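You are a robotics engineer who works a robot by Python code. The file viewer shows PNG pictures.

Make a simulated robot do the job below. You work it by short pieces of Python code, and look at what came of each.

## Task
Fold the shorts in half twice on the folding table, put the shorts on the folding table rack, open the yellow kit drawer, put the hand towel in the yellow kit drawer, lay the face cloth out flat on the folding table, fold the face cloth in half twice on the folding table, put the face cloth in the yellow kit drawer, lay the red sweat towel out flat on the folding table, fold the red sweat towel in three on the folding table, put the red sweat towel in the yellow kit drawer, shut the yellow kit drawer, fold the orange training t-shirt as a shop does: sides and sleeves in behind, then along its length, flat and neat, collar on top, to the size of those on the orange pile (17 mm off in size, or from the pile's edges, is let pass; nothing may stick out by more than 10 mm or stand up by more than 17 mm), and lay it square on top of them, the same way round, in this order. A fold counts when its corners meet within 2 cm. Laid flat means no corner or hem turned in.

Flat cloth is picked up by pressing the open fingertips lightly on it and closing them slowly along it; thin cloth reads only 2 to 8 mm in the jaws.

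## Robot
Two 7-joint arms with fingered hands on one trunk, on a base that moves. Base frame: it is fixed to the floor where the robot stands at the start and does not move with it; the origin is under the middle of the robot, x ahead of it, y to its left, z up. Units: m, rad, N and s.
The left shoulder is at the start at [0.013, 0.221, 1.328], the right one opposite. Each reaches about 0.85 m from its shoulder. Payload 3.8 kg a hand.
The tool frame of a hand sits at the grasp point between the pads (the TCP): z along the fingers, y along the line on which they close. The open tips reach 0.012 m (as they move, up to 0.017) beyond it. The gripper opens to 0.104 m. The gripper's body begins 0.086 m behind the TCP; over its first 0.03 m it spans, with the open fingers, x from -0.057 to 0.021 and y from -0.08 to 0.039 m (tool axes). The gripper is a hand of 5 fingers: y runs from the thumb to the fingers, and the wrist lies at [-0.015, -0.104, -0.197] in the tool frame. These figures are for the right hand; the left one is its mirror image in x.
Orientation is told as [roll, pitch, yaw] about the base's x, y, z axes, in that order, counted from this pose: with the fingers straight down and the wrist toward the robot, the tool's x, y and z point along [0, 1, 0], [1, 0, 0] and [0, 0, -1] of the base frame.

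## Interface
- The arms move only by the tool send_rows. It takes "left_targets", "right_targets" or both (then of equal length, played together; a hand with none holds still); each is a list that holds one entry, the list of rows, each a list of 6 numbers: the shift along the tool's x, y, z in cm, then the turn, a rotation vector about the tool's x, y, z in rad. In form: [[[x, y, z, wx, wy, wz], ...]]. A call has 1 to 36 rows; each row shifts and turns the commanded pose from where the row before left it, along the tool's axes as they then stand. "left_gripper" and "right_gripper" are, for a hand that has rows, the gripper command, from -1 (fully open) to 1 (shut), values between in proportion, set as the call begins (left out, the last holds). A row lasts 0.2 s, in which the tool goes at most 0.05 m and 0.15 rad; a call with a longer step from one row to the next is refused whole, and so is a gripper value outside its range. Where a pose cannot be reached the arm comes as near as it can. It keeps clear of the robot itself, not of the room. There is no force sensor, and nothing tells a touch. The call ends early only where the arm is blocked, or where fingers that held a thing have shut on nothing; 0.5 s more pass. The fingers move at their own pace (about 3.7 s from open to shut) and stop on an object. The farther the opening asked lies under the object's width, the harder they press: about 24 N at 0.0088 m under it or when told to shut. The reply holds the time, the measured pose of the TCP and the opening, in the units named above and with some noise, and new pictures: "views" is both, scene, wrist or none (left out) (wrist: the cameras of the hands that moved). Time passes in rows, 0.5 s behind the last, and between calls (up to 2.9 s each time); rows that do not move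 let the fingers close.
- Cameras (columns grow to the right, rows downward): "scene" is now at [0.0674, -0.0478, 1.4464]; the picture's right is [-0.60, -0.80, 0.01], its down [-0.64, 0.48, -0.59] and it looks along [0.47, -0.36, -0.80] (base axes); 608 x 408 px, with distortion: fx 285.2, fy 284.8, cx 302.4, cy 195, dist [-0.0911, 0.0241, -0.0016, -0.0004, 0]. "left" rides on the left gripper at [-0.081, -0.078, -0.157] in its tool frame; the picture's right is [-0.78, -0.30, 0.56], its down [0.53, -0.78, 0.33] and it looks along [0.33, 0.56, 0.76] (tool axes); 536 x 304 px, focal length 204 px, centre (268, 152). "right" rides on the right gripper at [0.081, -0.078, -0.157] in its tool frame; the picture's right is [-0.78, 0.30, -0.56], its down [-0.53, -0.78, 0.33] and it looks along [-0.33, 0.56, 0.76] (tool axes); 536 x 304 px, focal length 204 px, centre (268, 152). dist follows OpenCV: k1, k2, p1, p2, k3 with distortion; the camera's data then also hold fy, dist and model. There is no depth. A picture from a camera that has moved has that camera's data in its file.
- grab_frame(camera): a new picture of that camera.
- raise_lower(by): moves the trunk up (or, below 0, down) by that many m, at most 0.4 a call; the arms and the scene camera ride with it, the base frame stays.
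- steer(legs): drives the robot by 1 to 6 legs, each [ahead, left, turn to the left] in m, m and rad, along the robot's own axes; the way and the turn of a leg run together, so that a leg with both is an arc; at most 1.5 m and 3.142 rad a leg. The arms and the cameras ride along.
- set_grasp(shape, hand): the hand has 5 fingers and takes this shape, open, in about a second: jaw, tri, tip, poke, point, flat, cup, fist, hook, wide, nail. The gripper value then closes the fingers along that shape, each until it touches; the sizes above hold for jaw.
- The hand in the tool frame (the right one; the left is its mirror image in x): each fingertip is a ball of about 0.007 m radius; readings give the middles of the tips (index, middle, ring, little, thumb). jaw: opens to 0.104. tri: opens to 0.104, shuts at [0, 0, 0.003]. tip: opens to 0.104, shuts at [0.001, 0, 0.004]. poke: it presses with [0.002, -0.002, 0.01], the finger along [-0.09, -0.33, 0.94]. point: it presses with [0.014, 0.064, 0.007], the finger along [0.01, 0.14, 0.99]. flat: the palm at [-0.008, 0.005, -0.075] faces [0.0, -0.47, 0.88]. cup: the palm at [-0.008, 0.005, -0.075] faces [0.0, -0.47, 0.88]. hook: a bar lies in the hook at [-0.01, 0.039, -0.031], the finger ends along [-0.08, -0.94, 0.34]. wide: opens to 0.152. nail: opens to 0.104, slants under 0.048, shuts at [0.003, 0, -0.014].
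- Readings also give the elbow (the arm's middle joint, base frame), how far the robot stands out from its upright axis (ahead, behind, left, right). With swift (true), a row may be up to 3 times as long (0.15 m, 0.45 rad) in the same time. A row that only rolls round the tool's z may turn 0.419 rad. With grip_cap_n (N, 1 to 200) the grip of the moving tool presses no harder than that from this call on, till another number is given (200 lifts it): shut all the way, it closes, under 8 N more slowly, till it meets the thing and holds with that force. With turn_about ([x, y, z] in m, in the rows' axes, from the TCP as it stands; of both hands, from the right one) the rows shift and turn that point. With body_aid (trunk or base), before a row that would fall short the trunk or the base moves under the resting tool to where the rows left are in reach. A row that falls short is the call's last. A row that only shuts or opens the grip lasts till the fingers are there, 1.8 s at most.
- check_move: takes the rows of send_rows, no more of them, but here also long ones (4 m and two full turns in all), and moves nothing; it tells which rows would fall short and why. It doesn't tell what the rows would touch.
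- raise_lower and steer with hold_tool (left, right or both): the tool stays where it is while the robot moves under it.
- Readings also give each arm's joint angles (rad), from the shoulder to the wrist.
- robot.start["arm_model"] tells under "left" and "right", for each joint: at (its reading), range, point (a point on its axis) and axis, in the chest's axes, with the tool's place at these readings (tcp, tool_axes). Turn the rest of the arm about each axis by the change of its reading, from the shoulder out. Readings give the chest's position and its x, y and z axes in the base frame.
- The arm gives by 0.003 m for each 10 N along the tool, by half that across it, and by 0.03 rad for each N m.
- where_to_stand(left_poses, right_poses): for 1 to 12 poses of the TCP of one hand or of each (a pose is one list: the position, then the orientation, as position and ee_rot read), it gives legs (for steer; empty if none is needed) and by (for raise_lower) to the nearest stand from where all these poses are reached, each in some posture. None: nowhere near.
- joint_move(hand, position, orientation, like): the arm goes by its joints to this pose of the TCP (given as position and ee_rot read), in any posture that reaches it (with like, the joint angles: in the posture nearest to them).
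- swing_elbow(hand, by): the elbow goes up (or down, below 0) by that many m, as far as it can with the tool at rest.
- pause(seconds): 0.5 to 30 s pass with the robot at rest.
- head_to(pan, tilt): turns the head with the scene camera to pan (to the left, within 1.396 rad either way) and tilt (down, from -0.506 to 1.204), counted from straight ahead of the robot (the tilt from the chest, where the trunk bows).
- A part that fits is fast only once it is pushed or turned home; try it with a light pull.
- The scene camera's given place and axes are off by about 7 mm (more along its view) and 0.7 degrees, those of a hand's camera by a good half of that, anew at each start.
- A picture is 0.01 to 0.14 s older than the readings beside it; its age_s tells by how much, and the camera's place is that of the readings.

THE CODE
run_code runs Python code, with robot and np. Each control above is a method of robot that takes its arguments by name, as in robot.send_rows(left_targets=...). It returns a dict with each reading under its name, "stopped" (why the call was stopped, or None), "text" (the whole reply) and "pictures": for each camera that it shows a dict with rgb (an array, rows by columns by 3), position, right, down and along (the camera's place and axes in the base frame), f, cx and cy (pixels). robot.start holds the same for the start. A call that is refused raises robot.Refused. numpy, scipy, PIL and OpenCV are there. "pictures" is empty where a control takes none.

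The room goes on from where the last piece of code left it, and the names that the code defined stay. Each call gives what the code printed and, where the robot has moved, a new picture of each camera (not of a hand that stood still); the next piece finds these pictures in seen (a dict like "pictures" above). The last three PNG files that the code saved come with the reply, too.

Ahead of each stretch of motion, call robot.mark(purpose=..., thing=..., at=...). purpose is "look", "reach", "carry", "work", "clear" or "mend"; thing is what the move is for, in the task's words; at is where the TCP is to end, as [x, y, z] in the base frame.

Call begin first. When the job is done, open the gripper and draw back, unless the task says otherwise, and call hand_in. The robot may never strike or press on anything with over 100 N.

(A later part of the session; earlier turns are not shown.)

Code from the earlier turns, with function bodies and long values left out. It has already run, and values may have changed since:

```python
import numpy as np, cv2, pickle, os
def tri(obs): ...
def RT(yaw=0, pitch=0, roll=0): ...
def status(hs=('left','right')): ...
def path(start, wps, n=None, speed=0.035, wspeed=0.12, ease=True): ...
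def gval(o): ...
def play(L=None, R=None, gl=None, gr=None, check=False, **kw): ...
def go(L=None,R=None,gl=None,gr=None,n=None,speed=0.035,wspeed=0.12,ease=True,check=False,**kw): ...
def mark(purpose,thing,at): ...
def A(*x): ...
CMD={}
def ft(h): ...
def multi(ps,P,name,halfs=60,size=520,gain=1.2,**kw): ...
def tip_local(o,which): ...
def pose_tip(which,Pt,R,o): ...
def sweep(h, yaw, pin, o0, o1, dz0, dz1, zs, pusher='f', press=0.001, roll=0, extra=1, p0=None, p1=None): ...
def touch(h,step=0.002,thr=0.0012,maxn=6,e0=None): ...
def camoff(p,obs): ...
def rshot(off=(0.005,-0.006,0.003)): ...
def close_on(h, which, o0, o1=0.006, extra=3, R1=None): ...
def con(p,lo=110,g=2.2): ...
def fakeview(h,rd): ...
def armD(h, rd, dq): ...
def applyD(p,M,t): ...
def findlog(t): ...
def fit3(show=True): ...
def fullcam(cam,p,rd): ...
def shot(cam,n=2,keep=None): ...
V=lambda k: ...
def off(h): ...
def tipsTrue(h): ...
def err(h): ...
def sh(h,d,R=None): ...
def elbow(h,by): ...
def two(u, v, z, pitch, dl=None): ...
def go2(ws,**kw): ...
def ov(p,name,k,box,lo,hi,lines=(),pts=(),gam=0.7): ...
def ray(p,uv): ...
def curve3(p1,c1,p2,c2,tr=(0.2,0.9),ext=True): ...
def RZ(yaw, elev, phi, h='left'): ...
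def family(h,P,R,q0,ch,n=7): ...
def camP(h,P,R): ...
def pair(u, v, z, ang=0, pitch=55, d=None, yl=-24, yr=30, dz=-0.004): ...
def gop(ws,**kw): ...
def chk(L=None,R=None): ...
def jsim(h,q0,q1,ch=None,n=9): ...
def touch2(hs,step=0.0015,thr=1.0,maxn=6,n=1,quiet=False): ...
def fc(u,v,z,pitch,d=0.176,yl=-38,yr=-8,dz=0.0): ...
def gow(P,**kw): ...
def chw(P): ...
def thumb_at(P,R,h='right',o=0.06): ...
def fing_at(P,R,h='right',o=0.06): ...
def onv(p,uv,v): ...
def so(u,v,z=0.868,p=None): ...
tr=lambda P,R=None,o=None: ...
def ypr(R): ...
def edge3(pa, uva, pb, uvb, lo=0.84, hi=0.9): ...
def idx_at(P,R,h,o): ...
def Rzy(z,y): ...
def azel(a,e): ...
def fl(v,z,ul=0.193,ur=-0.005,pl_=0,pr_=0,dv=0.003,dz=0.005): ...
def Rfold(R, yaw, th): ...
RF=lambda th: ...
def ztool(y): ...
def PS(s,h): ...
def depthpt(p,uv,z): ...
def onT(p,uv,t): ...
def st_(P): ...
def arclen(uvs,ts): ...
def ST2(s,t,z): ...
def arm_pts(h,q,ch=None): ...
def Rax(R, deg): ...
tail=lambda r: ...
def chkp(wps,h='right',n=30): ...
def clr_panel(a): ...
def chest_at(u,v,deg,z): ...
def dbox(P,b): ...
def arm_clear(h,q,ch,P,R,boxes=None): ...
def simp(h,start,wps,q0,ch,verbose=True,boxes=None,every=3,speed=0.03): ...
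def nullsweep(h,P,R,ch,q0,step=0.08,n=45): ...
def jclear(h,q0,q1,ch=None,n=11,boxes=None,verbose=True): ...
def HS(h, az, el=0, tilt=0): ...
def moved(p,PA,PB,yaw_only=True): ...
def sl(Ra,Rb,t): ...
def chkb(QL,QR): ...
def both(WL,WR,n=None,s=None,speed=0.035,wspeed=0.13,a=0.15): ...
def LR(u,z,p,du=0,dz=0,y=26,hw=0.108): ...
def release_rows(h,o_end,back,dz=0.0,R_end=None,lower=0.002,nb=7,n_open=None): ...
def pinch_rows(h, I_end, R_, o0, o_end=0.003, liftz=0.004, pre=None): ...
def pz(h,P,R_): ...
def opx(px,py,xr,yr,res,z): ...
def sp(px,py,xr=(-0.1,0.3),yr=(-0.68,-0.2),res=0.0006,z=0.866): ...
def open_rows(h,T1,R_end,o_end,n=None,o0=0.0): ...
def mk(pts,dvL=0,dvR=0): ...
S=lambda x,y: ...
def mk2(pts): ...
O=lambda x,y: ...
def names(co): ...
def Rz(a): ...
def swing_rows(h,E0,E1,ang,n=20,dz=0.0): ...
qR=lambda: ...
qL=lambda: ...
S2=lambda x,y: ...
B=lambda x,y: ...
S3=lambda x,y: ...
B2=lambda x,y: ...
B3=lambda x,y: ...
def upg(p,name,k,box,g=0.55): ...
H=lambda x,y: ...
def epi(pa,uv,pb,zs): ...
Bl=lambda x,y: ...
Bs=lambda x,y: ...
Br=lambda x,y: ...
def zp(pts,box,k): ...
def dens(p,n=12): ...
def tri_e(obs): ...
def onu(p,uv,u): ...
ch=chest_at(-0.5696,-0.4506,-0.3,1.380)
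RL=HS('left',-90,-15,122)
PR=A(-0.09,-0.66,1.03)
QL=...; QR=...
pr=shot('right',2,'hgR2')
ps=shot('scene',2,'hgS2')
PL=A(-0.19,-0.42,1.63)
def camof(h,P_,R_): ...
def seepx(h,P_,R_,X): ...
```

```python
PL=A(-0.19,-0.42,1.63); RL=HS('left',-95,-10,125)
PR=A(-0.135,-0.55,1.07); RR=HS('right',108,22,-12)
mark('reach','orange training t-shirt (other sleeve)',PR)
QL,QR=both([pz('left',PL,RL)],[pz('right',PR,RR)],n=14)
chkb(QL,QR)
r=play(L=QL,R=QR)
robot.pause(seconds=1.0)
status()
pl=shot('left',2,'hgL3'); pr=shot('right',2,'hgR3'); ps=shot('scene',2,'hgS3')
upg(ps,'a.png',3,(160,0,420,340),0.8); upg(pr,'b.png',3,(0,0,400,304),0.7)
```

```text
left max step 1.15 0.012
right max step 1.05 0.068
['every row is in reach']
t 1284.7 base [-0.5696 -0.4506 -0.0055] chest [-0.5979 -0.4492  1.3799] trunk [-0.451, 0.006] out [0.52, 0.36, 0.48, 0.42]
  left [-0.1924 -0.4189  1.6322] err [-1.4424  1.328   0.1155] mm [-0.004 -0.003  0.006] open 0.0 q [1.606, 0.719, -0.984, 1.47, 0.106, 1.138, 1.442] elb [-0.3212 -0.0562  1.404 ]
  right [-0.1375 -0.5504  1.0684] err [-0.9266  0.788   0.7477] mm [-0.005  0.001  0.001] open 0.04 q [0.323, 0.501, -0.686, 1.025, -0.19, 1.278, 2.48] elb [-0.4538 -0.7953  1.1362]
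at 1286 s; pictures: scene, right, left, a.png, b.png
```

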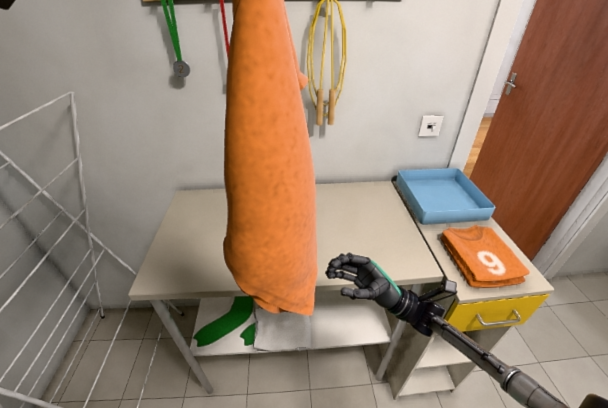

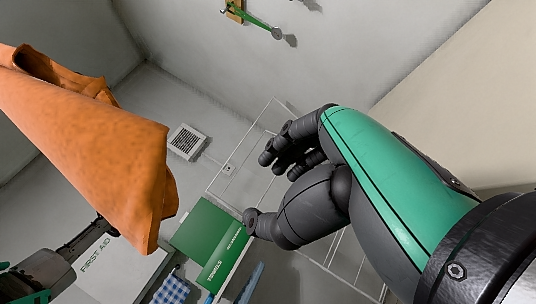

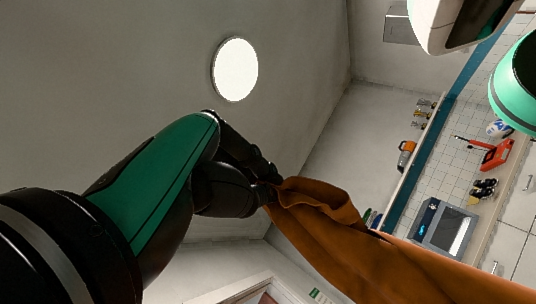

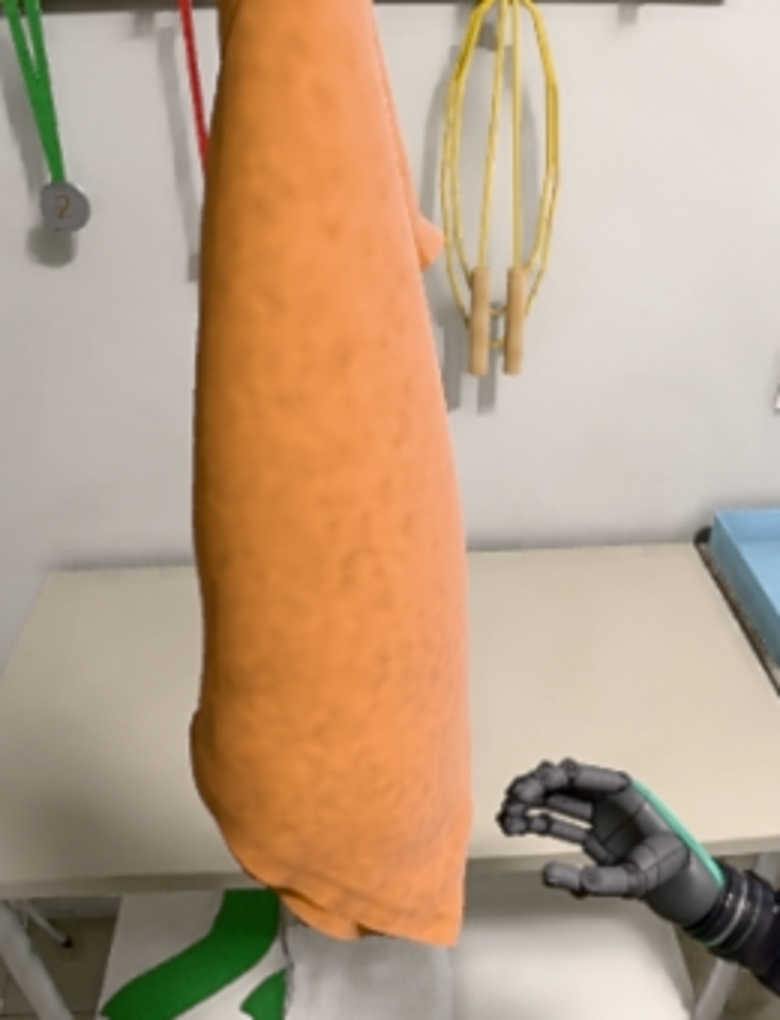

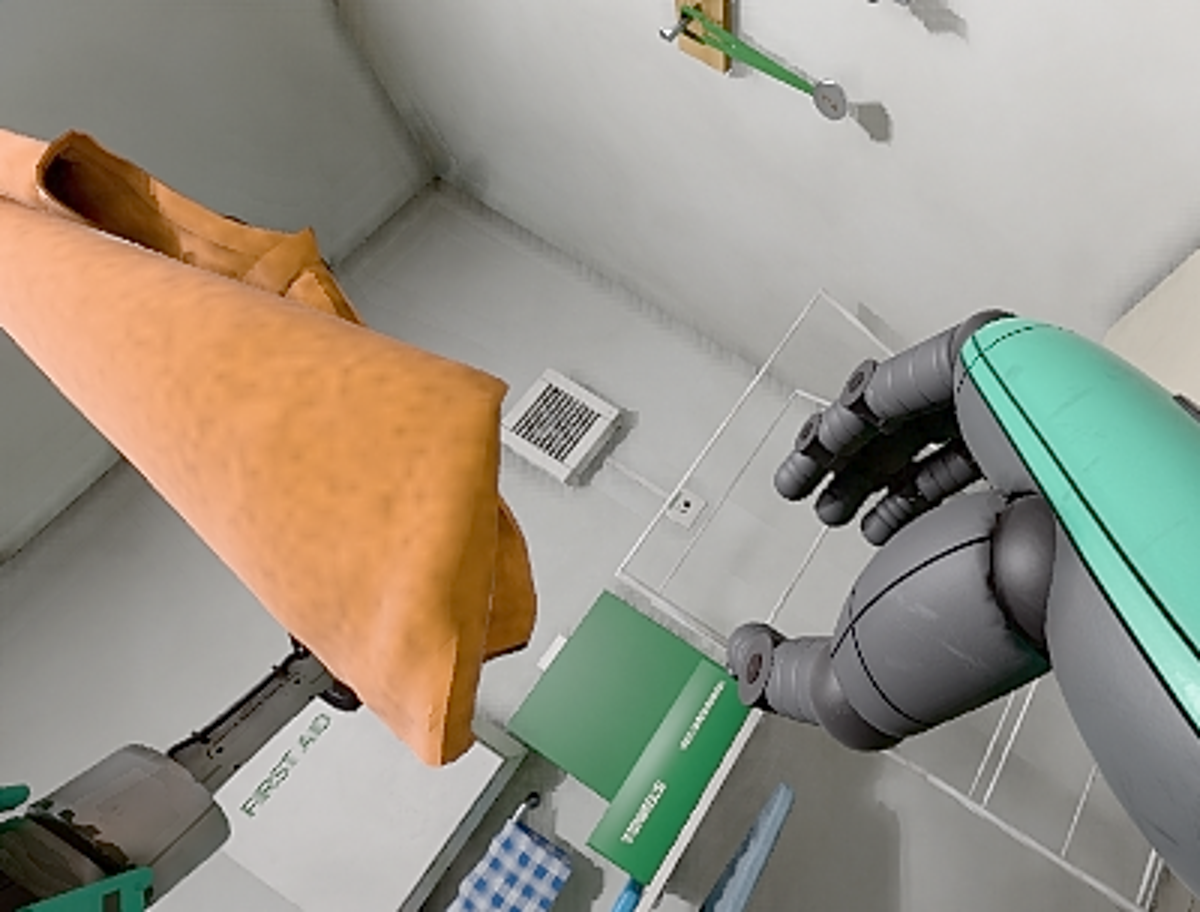

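```python
upg(pr,'a.png',9,(120,130,220,265),0.7); upg(pr,'b.png',8,(0,30,140,130),0.7)
print(pr['position'])
for nm,q_ in [('s1',(177,214)),('s2',(178,195)),('s3',(173,175)),('s4',(161,220)),('hc2',(147,254)),('cor',(168,128)),('ct',(104,77))]:
    print(nm,q_,[np.round(onv(pr,q_,v),3).tolist() for v in (-0.48,-0.45,-0.42,-0.39,-0.36)])
print(tri([(pr,(147,254)),(ps,(312,314))]))
print(tri([(pr,(104,77)),(ps,(307.5,80))]))
print(tri([(pr,(24,44)),(ps,(307.5,80))]))
```

```text
[-0.1695 -0.7317  1.0676]
s1 (177, 214) [[-0.2, -0.48, 1.137], [-0.204, -0.45, 1.145], [-0.208, -0.42, 1.154], [-0.211, -0.39, 1.162], [-0.215, -0.36, 1.17]]
s2 (178, 195) [[-0.183, -0.48, 1.15], [-0.185, -0.45, 1.159], [-0.186, -0.42, 1.169], [-0.188, -0.39, 1.179], [-0.19, -0.36, 1.189]]
s3 (173, 175) [[-0.168, -0.48, 1.169], [-0.167, -0.45, 1.181], [-0.167, -0.42, 1.194], [-0.167, -0.39, 1.206], [-0.167, -0.36, 1.218]]
s4 (161, 220) [[-0.214, -0.48, 1.148], [-0.22, -0.45, 1.157], [-0.225, -0.42, 1.167], [-0.23, -0.39, 1.176], [-0.236, -0.36, 1.186]]
hc2 (147, 254) [[-0.248, -0.48, 1.137], [-0.257, -0.45, 1.146], [-0.267, -0.42, 1.154], [-0.276, -0.39, 1.162], [-0.285, -0.36, 1.171]]
cor (168, 128) [[-0.123, -0.48, 1.214], [-0.117, -0.45, 1.231], [-0.112, -0.42, 1.249], [-0.106, -0.39, 1.266], [-0.1, -0.36, 1.284]]
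ct (104, 77) [[-0.11, -0.48, 1.331], [-0.103, -0.45, 1.362], [-0.096, -0.42, 1.394], [-0.089, -0.39, 1.425], [-0.082, -0.36, 1.456]]
(array([-0.2462, -0.4846,  1.1363]), [array([ 0. , -0.2]), array([0. , 0.1])])
(array([-0.0947, -0.4614,  1.4056]), [array([-23.7, -23. ]), array([-20.7,  21.1])])
(array([-0.1304, -0.4858,  1.4417]), [array([-0.3, -0.3]), array([-0.3,  0.2])])
at 1286 s; pictures: a.png, b.png
```

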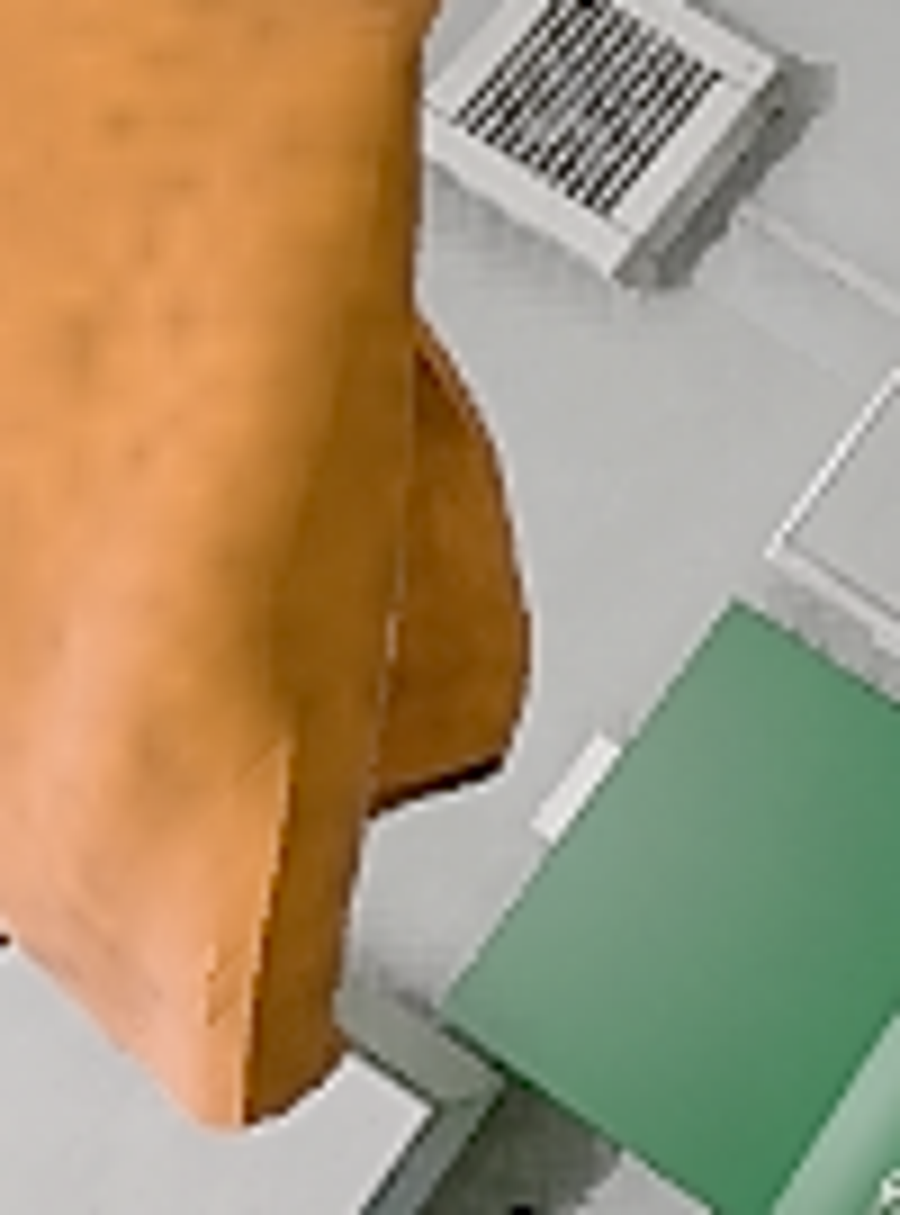

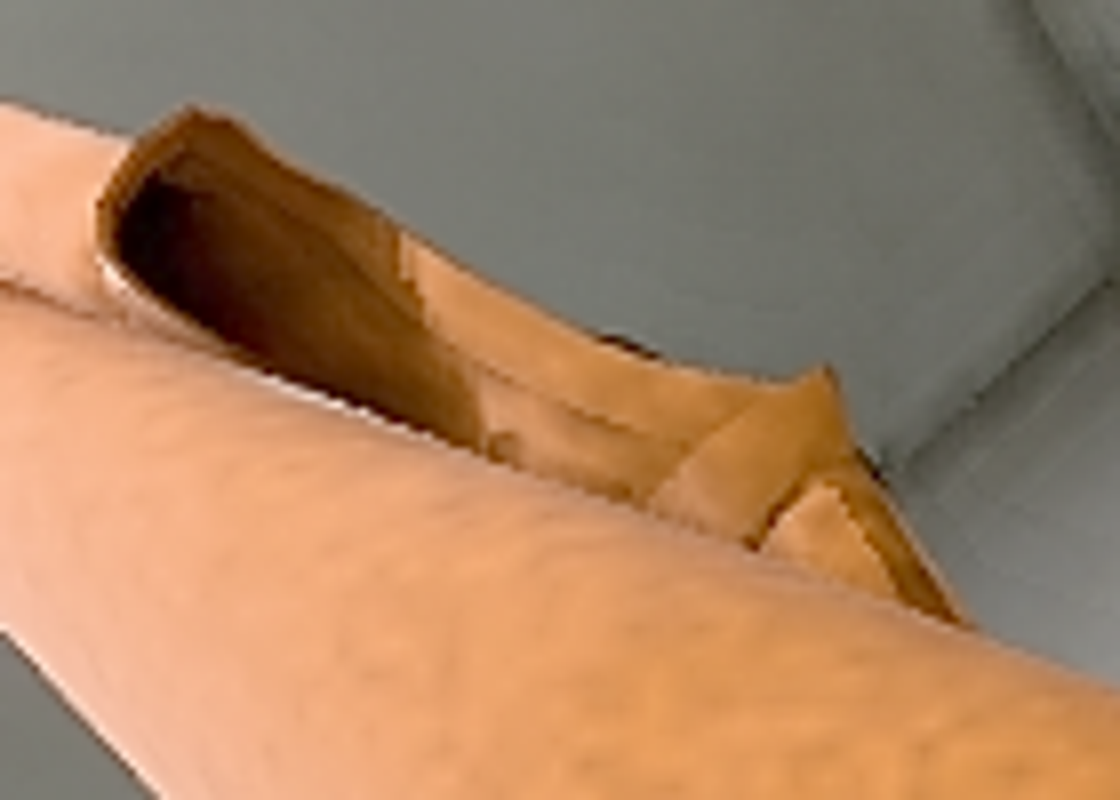

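```python
PL=A(-0.16,-0.46,1.64)
for RL_ in (RT(-40,75),HS('left',-55,-10,70),HS('left',-60,-10,55)):
    print(simp('left',CMD['left'],[pz('left',PL,RL_)],qL(),ch,verbose=False))
tipE=A(-0.17,-0.475,1.16)
for az,el,tl in [(60,45,0),(70,45,0),(70,45,-15),(60,55,0),(75,50,0)]:
    R_=HS('right',az,el,tl); P_=tipE-0.08*R_[:,2]
    q,w,e=simp('right',CMD['right'],[pz('right',P_,R_)],qR(),ch,verbose=False)
    q2,w2,e2=simp('right',pz('right',P_,R_),[pz('right',tipE+0.02*R_[:,2],R_)],q,ch,verbose=False)
    print(az,el,tl,np.round(q,2),w,e,np.round(q2,2),np.round(R_[:,1],2),seepx('right',P_,R_,tipE))
```

```text
(array([ 2.0727,  0.9556, -1.3395,  2.2226,  0.3991, -0.6721,  1.5675]), (0.579, (0, 'table'), 0), np.float64(0.0001))
(array([ 1.5464,  0.8457, -0.8615,  2.222 ,  0.4147, -0.6857,  1.6088]), (0.575, (0, 'table'), 1), np.float64(0.0))
(array([ 1.5344,  0.8048, -0.8114,  2.22  ,  0.5245, -0.8128,  1.745 ]), (0.571, (0, 'table'), 9), np.float64(0.0))
60 45 0 [-0.33  0.12 -0.37  1.56  0.15  0.98  1.93] (0.169, (4, 'table'), 0) 0.0 [-0.26 -0.01 -0.43  1.69  0.12  0.75  1.83] [ 0.87 -0.5   0.  ] (array([230., 201.]), array([-0.35 , -0.631,  1.05 ]))
70 45 0 [-0.25  0.24 -0.42  1.53  0.13  0.97  2.1 ] (0.169, (4, 'table'), 0) 0.0 [-0.21  0.13 -0.47  1.7   0.11  0.72  2.  ] [ 0.94 -0.34  0.  ] (array([230., 201.]), array([-0.32, -0.66,  1.05]))
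70 45 -15 [-0.19  0.14 -0.38  1.4   0.1   1.15  1.91] (0.167, (4, 'table'), 0) 0.0 [-0.17  0.03 -0.44  1.57  0.07  0.92  1.81] [ 0.85 -0.5   0.18] (array([230., 201.]), array([-0.332, -0.638,  1.033]))
60 55 0 [-0.2   0.03 -0.41  1.33  0.18  1.18  1.99] (0.165, (4, 'table'), 0) 0.0 [-0.19 -0.06 -0.45  1.55  0.16  0.93  1.88] [ 0.87 -0.5   0.  ] (array([230., 201.]), array([-0.339, -0.611,  1.012]))
75 50 0 [-0.16  0.24 -0.46  1.41  0.14  1.07  2.2 ] (0.166, (4, 'table'), 0) 0.0 [-0.15  0.15 -0.5   1.63  0.12  0.8   2.11] [ 0.97 -0.26 -0.  ] (array([230., 201.]), array([-0.301, -0.662,  1.031]))
at 1286 s; pictures: none, as the robot has not moved
```

```python
RL=RT(-42,75); RR=HS('right',68,45,0); PR=tipE-0.08*RR[:,2]
mark('reach','orange training t-shirt (other sleeve)',PR)
QL,QR=both([pz('left',(PL+A(-0.19,-0.42,1.63))/2,sl(CMD['left'][1],RL,0.5)),pz('left',PL,RL)],[pz('right',A(-0.16,-0.55,1.075),sl(CMD['right'][1],RR,0.5)),pz('right',PR,RR)],n=17)
chkb(QL,QR)
r=play(L=QL,R=QR)
robot.pause(seconds=1.0)
status()
pl=shot('left',2,'hgL4'); pr=shot('right',2,'hgR4'); ps=shot('scene',2,'hgS4')
upg(ps,'a.png',6,(230,190,400,340),0.8); upg(pr,'b.png',4,(50,80,330,304),0.7)
```

```text
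left max step 0.35 0.083
right max step 0.79 0.05
['every row is in reach']
t 1289.7 base [-0.5696 -0.4506 -0.0055] chest [-0.5981 -0.4492  1.38  ] trunk [-0.451, 0.006] out [0.44, 0.36, 0.51, 0.34]
  left [-0.1628 -0.4592  1.6407] err [-1.3251  0.7346 -1.0146] mm [ 0.001 -0.007  0.004] open 0.0 q [2.03, 0.965, -1.304, 2.222, 0.405, -0.632, 1.546] elb [-0.3898 -0.0057  1.471 ]
  right [-0.1931 -0.527   1.1021] err [-0.841   0.8125  0.6365] mm [-0.004  0.002  0.   ] open 0.04 q [-0.279, 0.215, -0.393, 1.55, 0.12, 0.958, 2.075] elb [-0.6123 -0.7213  1.096 ]
at 1291 s; pictures: scene, right, left, a.png, b.png
```

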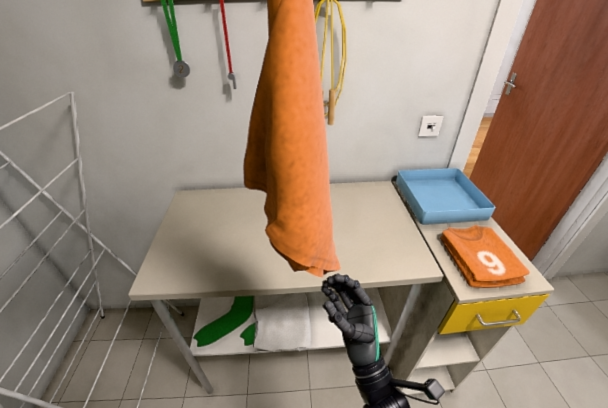

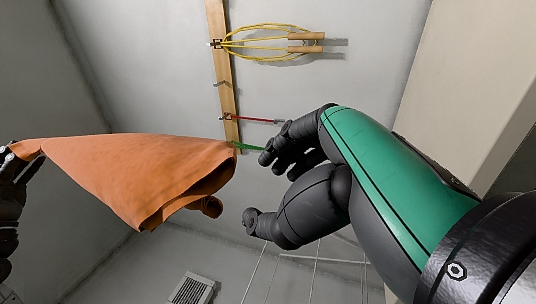

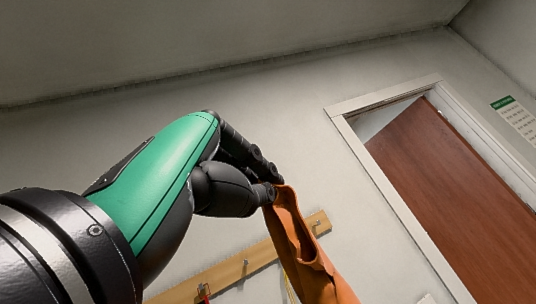

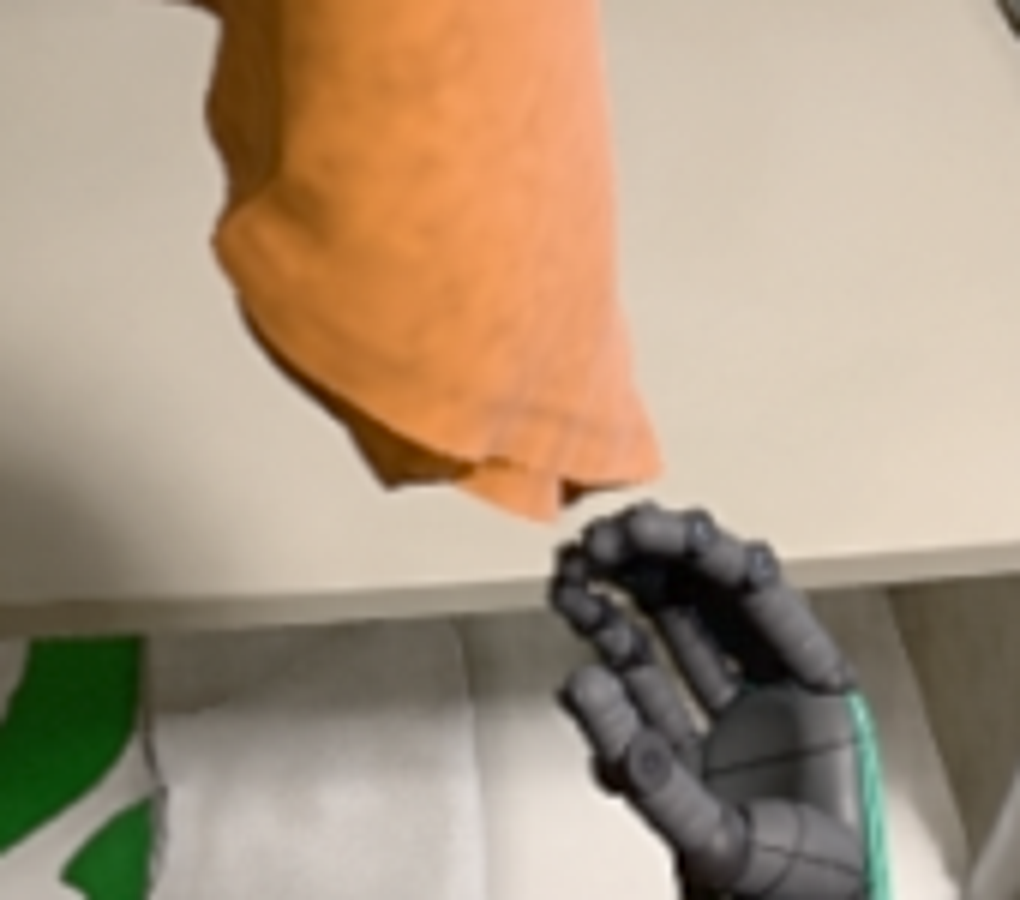

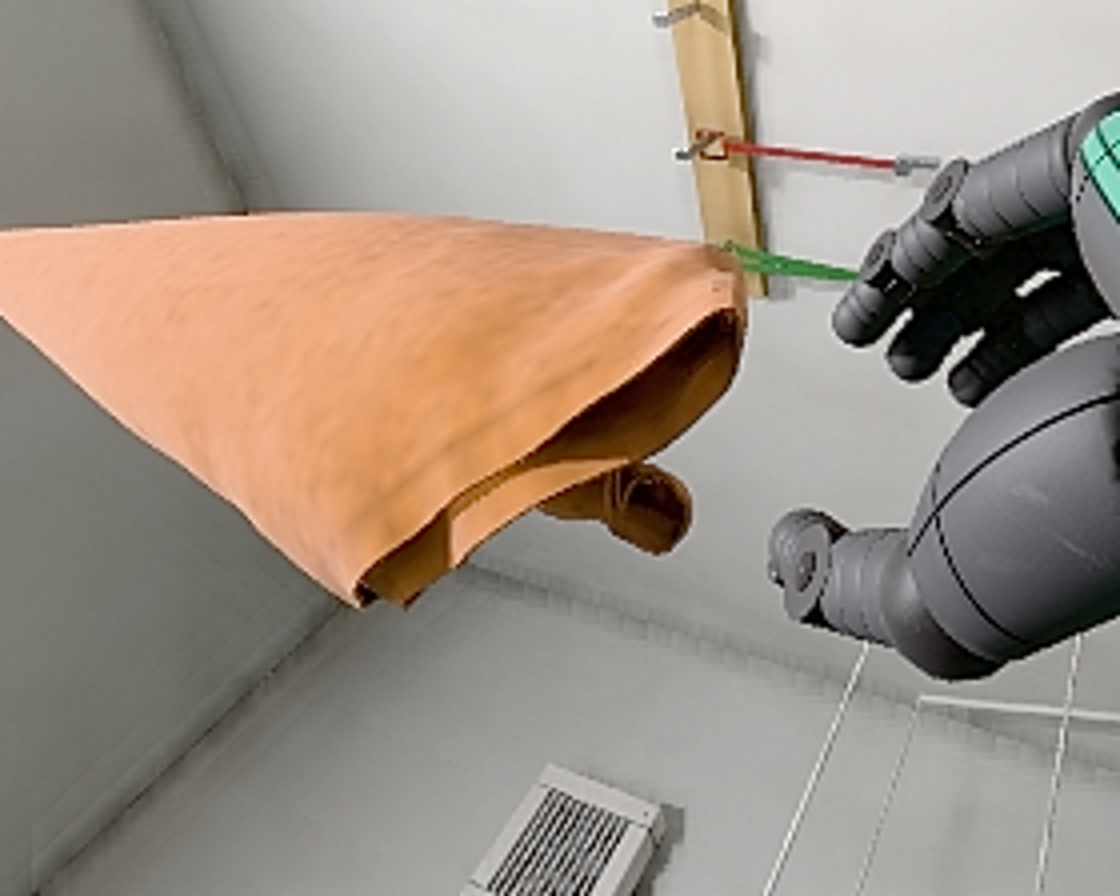

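```python
upg(pr,'a.png',16,(170,175,240,230),0.55); upg(ps,'b.png',16,(275,245,345,285),0.6)
for q_ in [(215,218),(222,210),(222,203),(216,196),(208,212),(203,208)]:
    print(q_,tri([(pr,q_),(ps,(294.5,271))]))
print(pr['position'])
print(tri([(pr,(234,158)),(ps,(339.5,268.5))]), tri([(pr,(207,195)),(ps,(322,276))]),tri([(pr,(163,221)),(ps,(322,276))]))
```

```text
(215, 218) (array([-0.1887, -0.4612,  1.1673]), [array([-0.2, -1. ]), array([-0.5,  0.6])])
(222, 210) (array([-0.181 , -0.4636,  1.1614]), [array([0.4, 1.8]), array([ 0.9, -1. ])])
(222, 203) (array([-0.1779, -0.4665,  1.1617]), [array([1.1, 5.1]), array([ 2.6, -2.8])])
(216, 196) (array([-0.1787, -0.4702,  1.1676]), [array([1.9, 9.2]), array([ 4.9, -4.9])])
(208, 212) (array([-0.1902, -0.4641,  1.1741]), [array([0.5, 2.7]), array([ 1.4, -1.5])])
(203, 208) (array([-0.1915, -0.4663,  1.1789]), [array([1. , 5.3]), array([ 2.7, -2.9])])
[-0.32   -0.6466  1.0493]
(array([-0.1701, -0.5375,  1.1428]), [array([-0.5, -1.5]), array([-0.8,  0.6])]) (array([-0.1973, -0.5046,  1.1627]), [array([-0. , -0.2]), array([-0.1,  0.1])]) (array([-0.2271, -0.4958,  1.1957]), [array([-1.3, -6. ]), array([-2.8,  3.1])])
at 1291 s; pictures: a.png, b.png
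```

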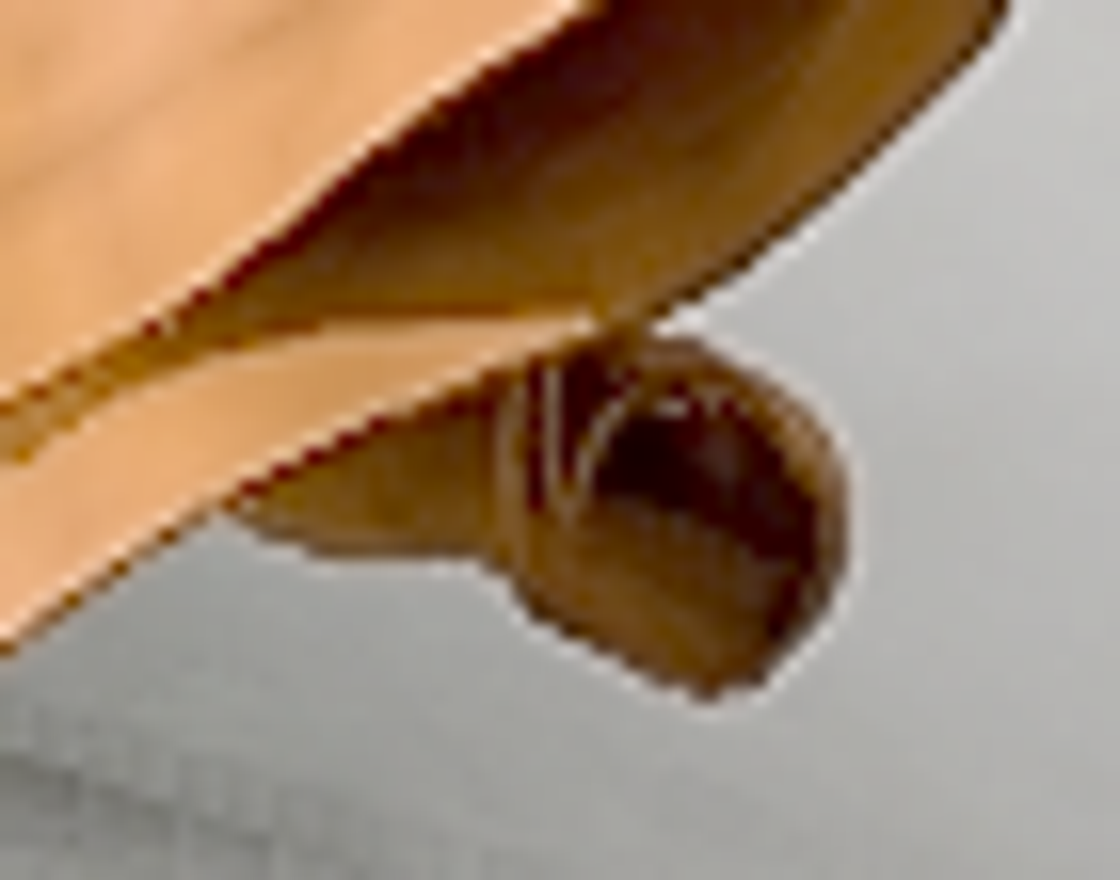

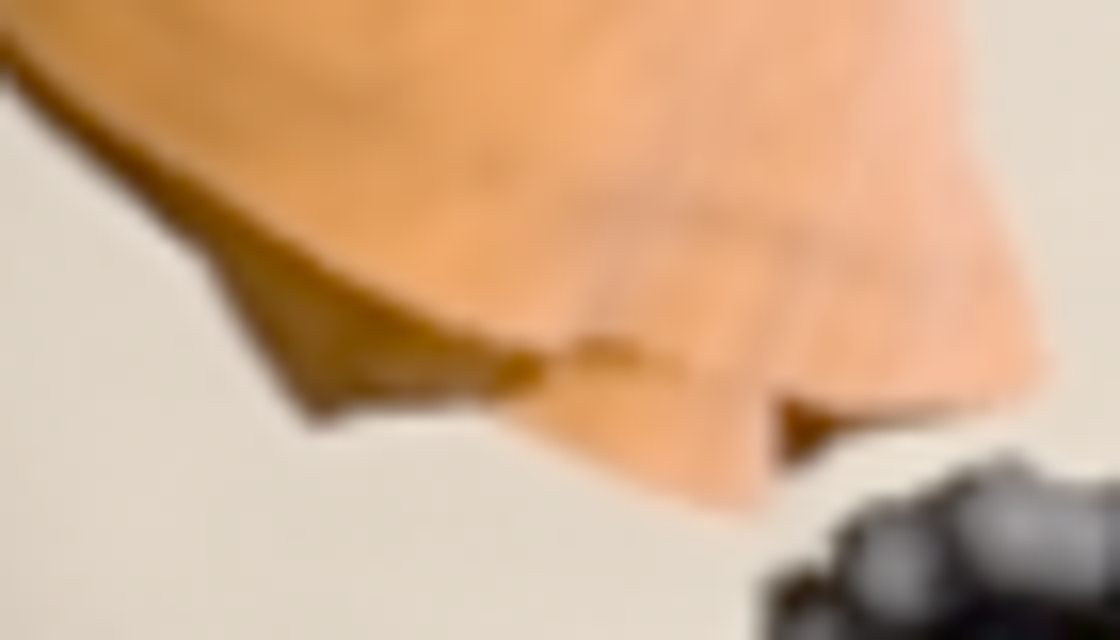

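```python
RR2=HS('right',75,55,0); Pt=A(-0.181,-0.460,1.179)
mark('reach','orange training t-shirt (other sleeve)',Pt)
print(simp('right',CMD['right'],[pz('right',Pt-0.04*RR2[:,2],RR2),pz('right',Pt,RR2)],qR(),ch,verbose=False))
r=go(R=[pz('right',Pt-0.04*RR2[:,2],RR2),pz('right',Pt,RR2)],gr=gval(0.046),n=12)
status(['right'])
pr=shot('right',2,'hgR5'); ps=shot('scene',2,'hgS5')
upg(ps,'a.png',8,(250,220,370,320),0.7); upg(pr,'b.png',6,(150,110,330,260),0.6)
```

```text
(array([-0.1772,  0.1051, -0.5066,  1.6165,  0.123 ,  0.8822,  2.1251]), (0.244, (4, 'table'), 0), np.float64(0.0))
t 1293.8 base [-0.5696 -0.4506 -0.0055] chest [-0.5981 -0.4491  1.3803] trunk [-0.451, 0.006] out [0.45, 0.36, 0.51, 0.34]
  right [-0.1829 -0.4609  1.1771] err [-0.9497  0.7555  0.6543] mm [ 0.001 -0.     0.002] open 0.0448 q [-0.122, 0.208, -0.616, 1.623, 0.318, 0.906, 1.993] elb [-0.5707 -0.7144  1.09  ]
at 1295 s; pictures: scene, right, a.png, b.png
```

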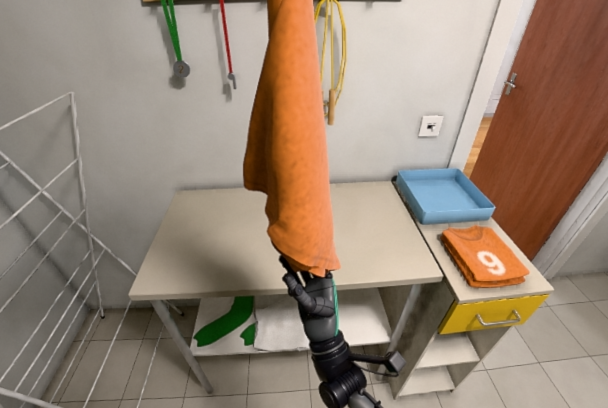

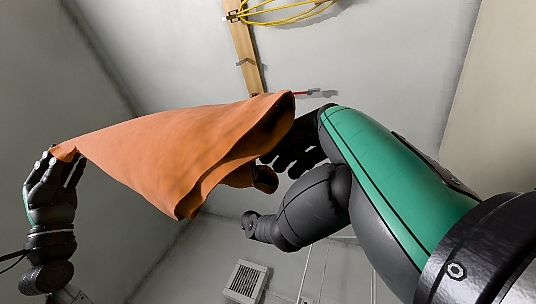

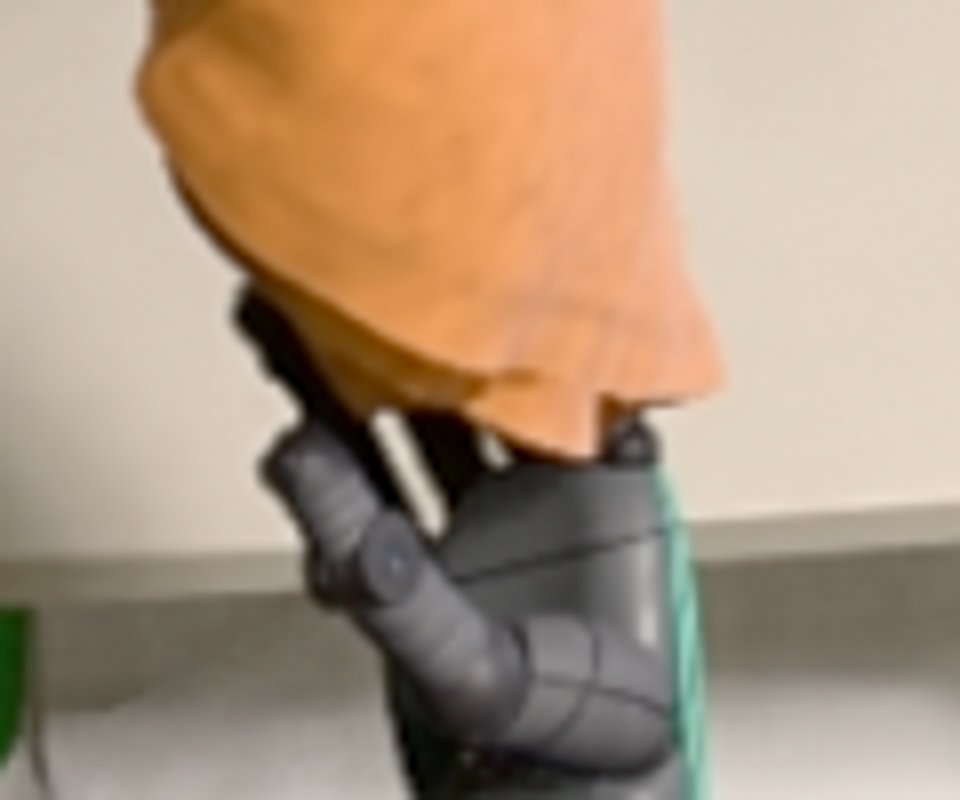

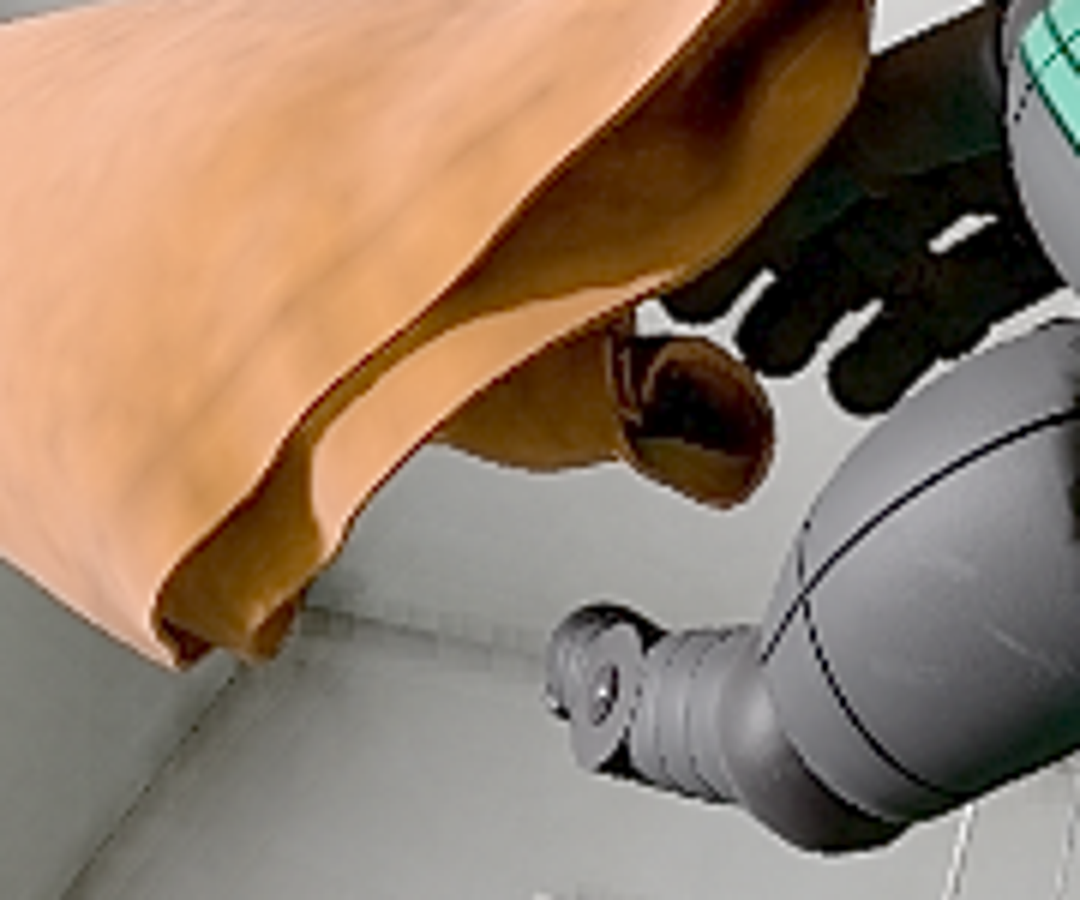

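```python
pr4=V('hgR4')
z5=lambda x,y: zp([(x,y)],(150,110),6)[0]; z4=lambda x,y: zp([(x,y)],(170,175),16)[0]
print(tri([(pr,z5(725,505)),(pr4,z4(715,695)),(ps,zp([(368,415)],(250,220),8)[0])]))
print(tri([(pr,z5(775,435)),(pr4,z4(850,520))]))
print(tri([(pr,z5(625,460)),(pr4,z4(495,565))]))
print(tri([(pr,z5(635,420)),(pr4,z4(565,520))]))
print(tri([(pr,z5(690,340)),(pr4,z4(690,345))]))
print(tipsTrue('right'))
```

```text
(array([-0.19  , -0.4623,  1.1675]), [array([-0.1, -0.9]), array([-0.4, -0.8]), array([-0.7,  0.8])])
(array([-0.1638, -0.4495,  1.1729]), [array([-0.6, -0.7]), array([0.4, 0.6])])
(array([-0.1951, -0.4745,  1.1783]), [array([-1.2, -1. ]), array([0.7, 0.8])])
(array([-0.1899, -0.4757,  1.1773]), [array([0.5, 0.3]), array([-0.4, -0.3])])
(array([-0.1728, -0.4762,  1.177 ]), [array([-0.4, -0.3]), array([0.3, 0.2])])
[[-0.1544 -0.4702  1.1865]
 [-0.1512 -0.4567  1.1767]
 [-0.147  -0.4455  1.164 ]
 [-0.145  -0.4406  1.1448]
 [-0.2124 -0.4492  1.1819]]
at 1295 s; pictures: none, as the robot has not moved
```

```python
Pt=A(-0.178,-0.459,1.192)
mark('reach','orange training t-shirt (other sleeve)',Pt)
Q=list(path(CMD['right'],[pz('right',Pt,RR2)],speed=0.005,ease=False)); Q=Q+[Q[-1]]*(10-len(Q))
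r=play(R=Q,gr=1)
status(['right'])
pr=shot('right',2,'hgR6'); ps=shot('scene',2,'hgS6')
upg(ps,'a.png',8,(250,220,370,320),0.7); upg(pr,'b.png',6,(150,110,330,260),0.6)
```

```text
t 1297.5 base [-0.5696 -0.4506 -0.0055] chest [-0.598  -0.4492  1.3803] trunk [-0.451, 0.006] out [0.44, 0.36, 0.51, 0.34]
  right [-0.1788 -0.46    1.1904] err [-0.6192  0.469   0.8568] mm [ 0.001 -0.     0.002] open 0.0 q [-0.12, 0.206, -0.611, 1.662, 0.325, 0.866, 1.984] elb [-0.5694 -0.7135  1.09  ]
at 1298 s; pictures: scene, right, a.png, b.png
```

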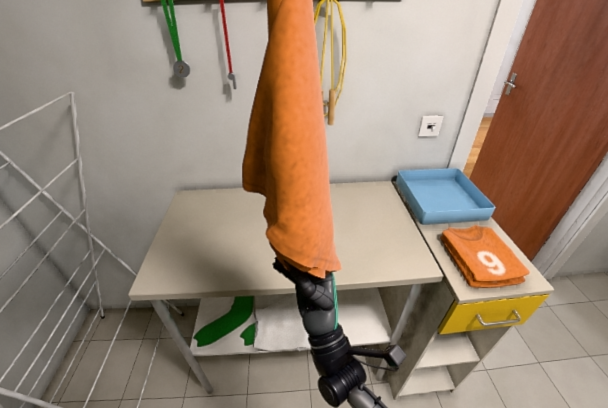

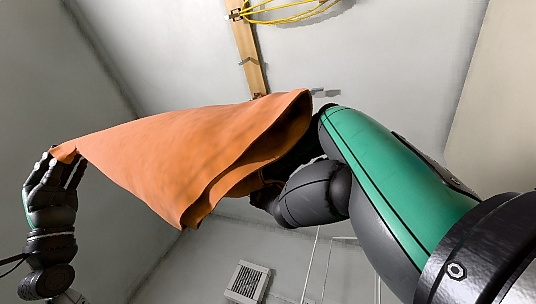

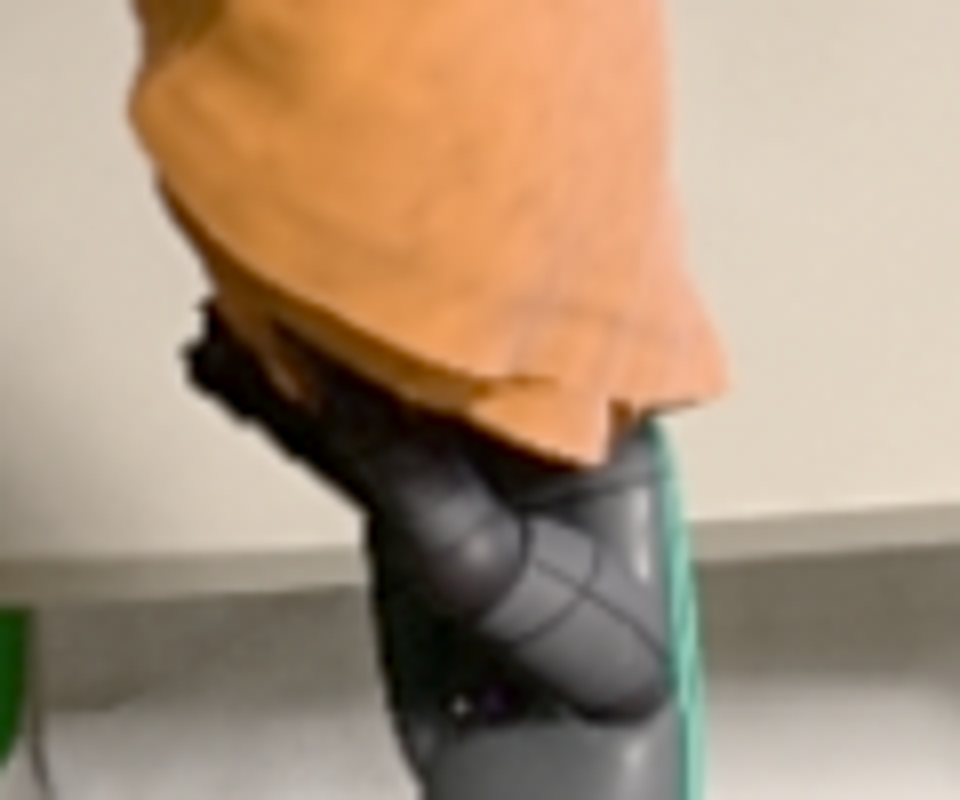

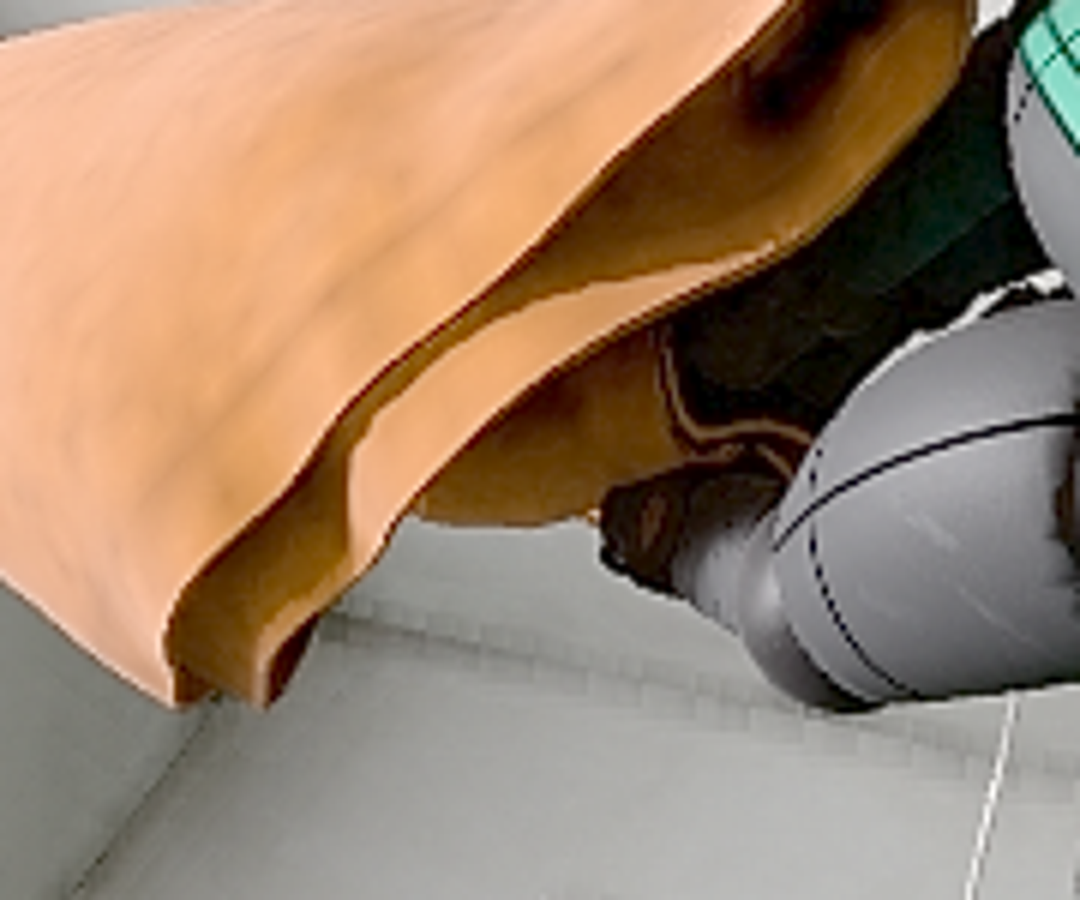

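```python
RLf=HS('left',-70,-12,100); RRf=HS('right',58,0,-98)
RL0,RR0=CMD['left'][1],CMD['right'][1]
PLs=[(-0.16,-0.375,1.605),(-0.125,-0.28,1.49),(-0.08,-0.232,1.33)]
PRs=[(-0.11,-0.535,1.20),(-0.08,-0.635,1.24),(-0.08,-0.668,1.33)]
fr_=[0.3,0.68,1.0]
WL=[pz('left',A(*p_),sl(RL0,RLf,t_)) for p_,t_ in zip(PLs,fr_)]; WR=[pz('right',A(*p_),sl(RR0,RRf,t_)) for p_,t_ in zip(PRs,fr_)]
print(simp('left',CMD['left'],WL,qL(),ch,every=3)); print(simp('right',CMD['right'],WR,qR(),ch,every=3))
QL,QR=both(WL,WR,n=26)
print(np.round([np.linalg.norm(a[0]+off('left')-b[0]-off('right')) for a,b in zip(QL,QR)],3))
```

```text
2 [-0.161 -0.377  1.607] [ 1.82  1.31 -1.24  2.24  0.31 -0.12  1.59] elb [-0.46  0.04  1.41] (0.666, (0, 'table')) 0.0002
5 [-0.145 -0.314  1.546] [ 0.95  1.41 -0.56  2.15  0.34  0.3   1.4 ] elb [-0.49  0.06  1.36] (0.628, (1, 'table')) 0.0002
8 [-0.121 -0.272  1.471] [ 0.73  1.39 -0.57  1.95  0.36  0.68  1.24] elb [-0.49  0.06  1.35] (0.547, (3, 'table')) 0.0
11 [-0.098 -0.243  1.389] [ 0.68  1.27 -0.66  1.71  0.24  0.97  1.19] elb [-0.47  0.04  1.31] (0.456, (3, 'table')) 0.0
13 [-0.081 -0.233  1.331] [ 0.7   1.13 -0.73  1.5   0.14  1.16  1.17] elb [-0.45  0.03  1.29] (0.391, (3, 'table')) 0.0
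(array([ 0.6962,  1.1327, -0.7272,  1.5031,  0.1397,  1.1566,  1.1736]), (0.391, (3, 'table'), 13), np.float64(0.0002))
2 [-0.132 -0.505  1.193] [ 0.04  0.26 -0.51  1.51  0.23  0.96  1.89] elb [-0.53 -0.73  1.1 ] (0.238, (4, 'table')) 0.0
5 [-0.104 -0.551  1.2  ] [ 0.14  0.34 -0.42  1.41  0.13  1.05  1.77] elb [-0.5  -0.76  1.11] (0.214, (3, 'table')) 0.0
8 [-0.086 -0.603  1.217] [ 0.21  0.44 -0.33  1.36  0.04  1.13  1.64] elb [-0.48 -0.79  1.12] (0.213, (3, 'table')) 0.0
11 [-0.08  -0.64   1.242] [ 0.23  0.54 -0.24  1.4  -0.05  1.15  1.48] elb [-0.48 -0.82  1.14] (0.231, (3, 'cabtop')) 0.0
14 [-0.08  -0.662  1.287] [ 0.22  0.65 -0.14  1.54 -0.14  1.08  1.33] elb [-0.48 -0.85  1.16] (0.268, (1, 'panel')) 0.0
16 [-0.08  -0.669  1.328] [ 0.22  0.73 -0.07  1.65 -0.21  0.99  1.25] elb [-0.48 -0.86  1.17] (0.283, (0, 'panel')) 0.0
(array([ 0.2244,  0.727 , -0.0705,  1.6451, -0.2063,  0.9922,  1.2504]), (0.21, (3, 'table'), 6), np.float64(0.0))
[0.449 0.448 0.447 0.444 0.442 0.44  0.439 0.438 0.438 0.438 0.438 0.438 0.438 0.438 0.438 0.438 0.436 0.434 0.431 0.429 0.428 0.428 0.431 0.433 0.435 0.436]
at 1298 s; pictures: none, as the robot has not moved
```

```python
mark('carry','orange training t-shirt',A(-0.08,-0.45,1.33))
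chkb(QL,QR)
r=play(L=QL,R=QR)
robot.pause(seconds=0.7)
status()
pl=shot('left',2,'spL'); pr=shot('right',2,'spR'); ps=shot('scene',2,'spS')
upg(ps,'a.png',3,(100,40,500,340),0.8)
```

```text
left max step 2.59 0.025
right max step 1.63 0.092
['every row is in reach']
t 1304.5 base [-0.5696 -0.4506 -0.0055] chest [-0.5979 -0.4494  1.38  ] trunk [-0.451, 0.006] out [0.53, 0.36, 0.55, 0.49]
  left [-0.0827 -0.2321  1.33  ] err [-1.3282  0.5727 -0.5094] mm [ 0.007  0.    -0.   ] open 0.0 q [0.714, 1.154, -0.763, 1.517, 0.164, 1.154, 1.157] elb [-0.4504  0.03    1.2908]
  right [-0.081  -0.6694  1.3282] err [-0.9291  0.0658  0.6786] mm [ 0.     0.002 -0.001] open 0.0 q [0.211, 0.742, -0.07, 1.658, -0.188, 0.986, 1.243] elb [-0.4862 -0.8668  1.1741]
at 1307 s; pictures: scene, right, left, a.png
```

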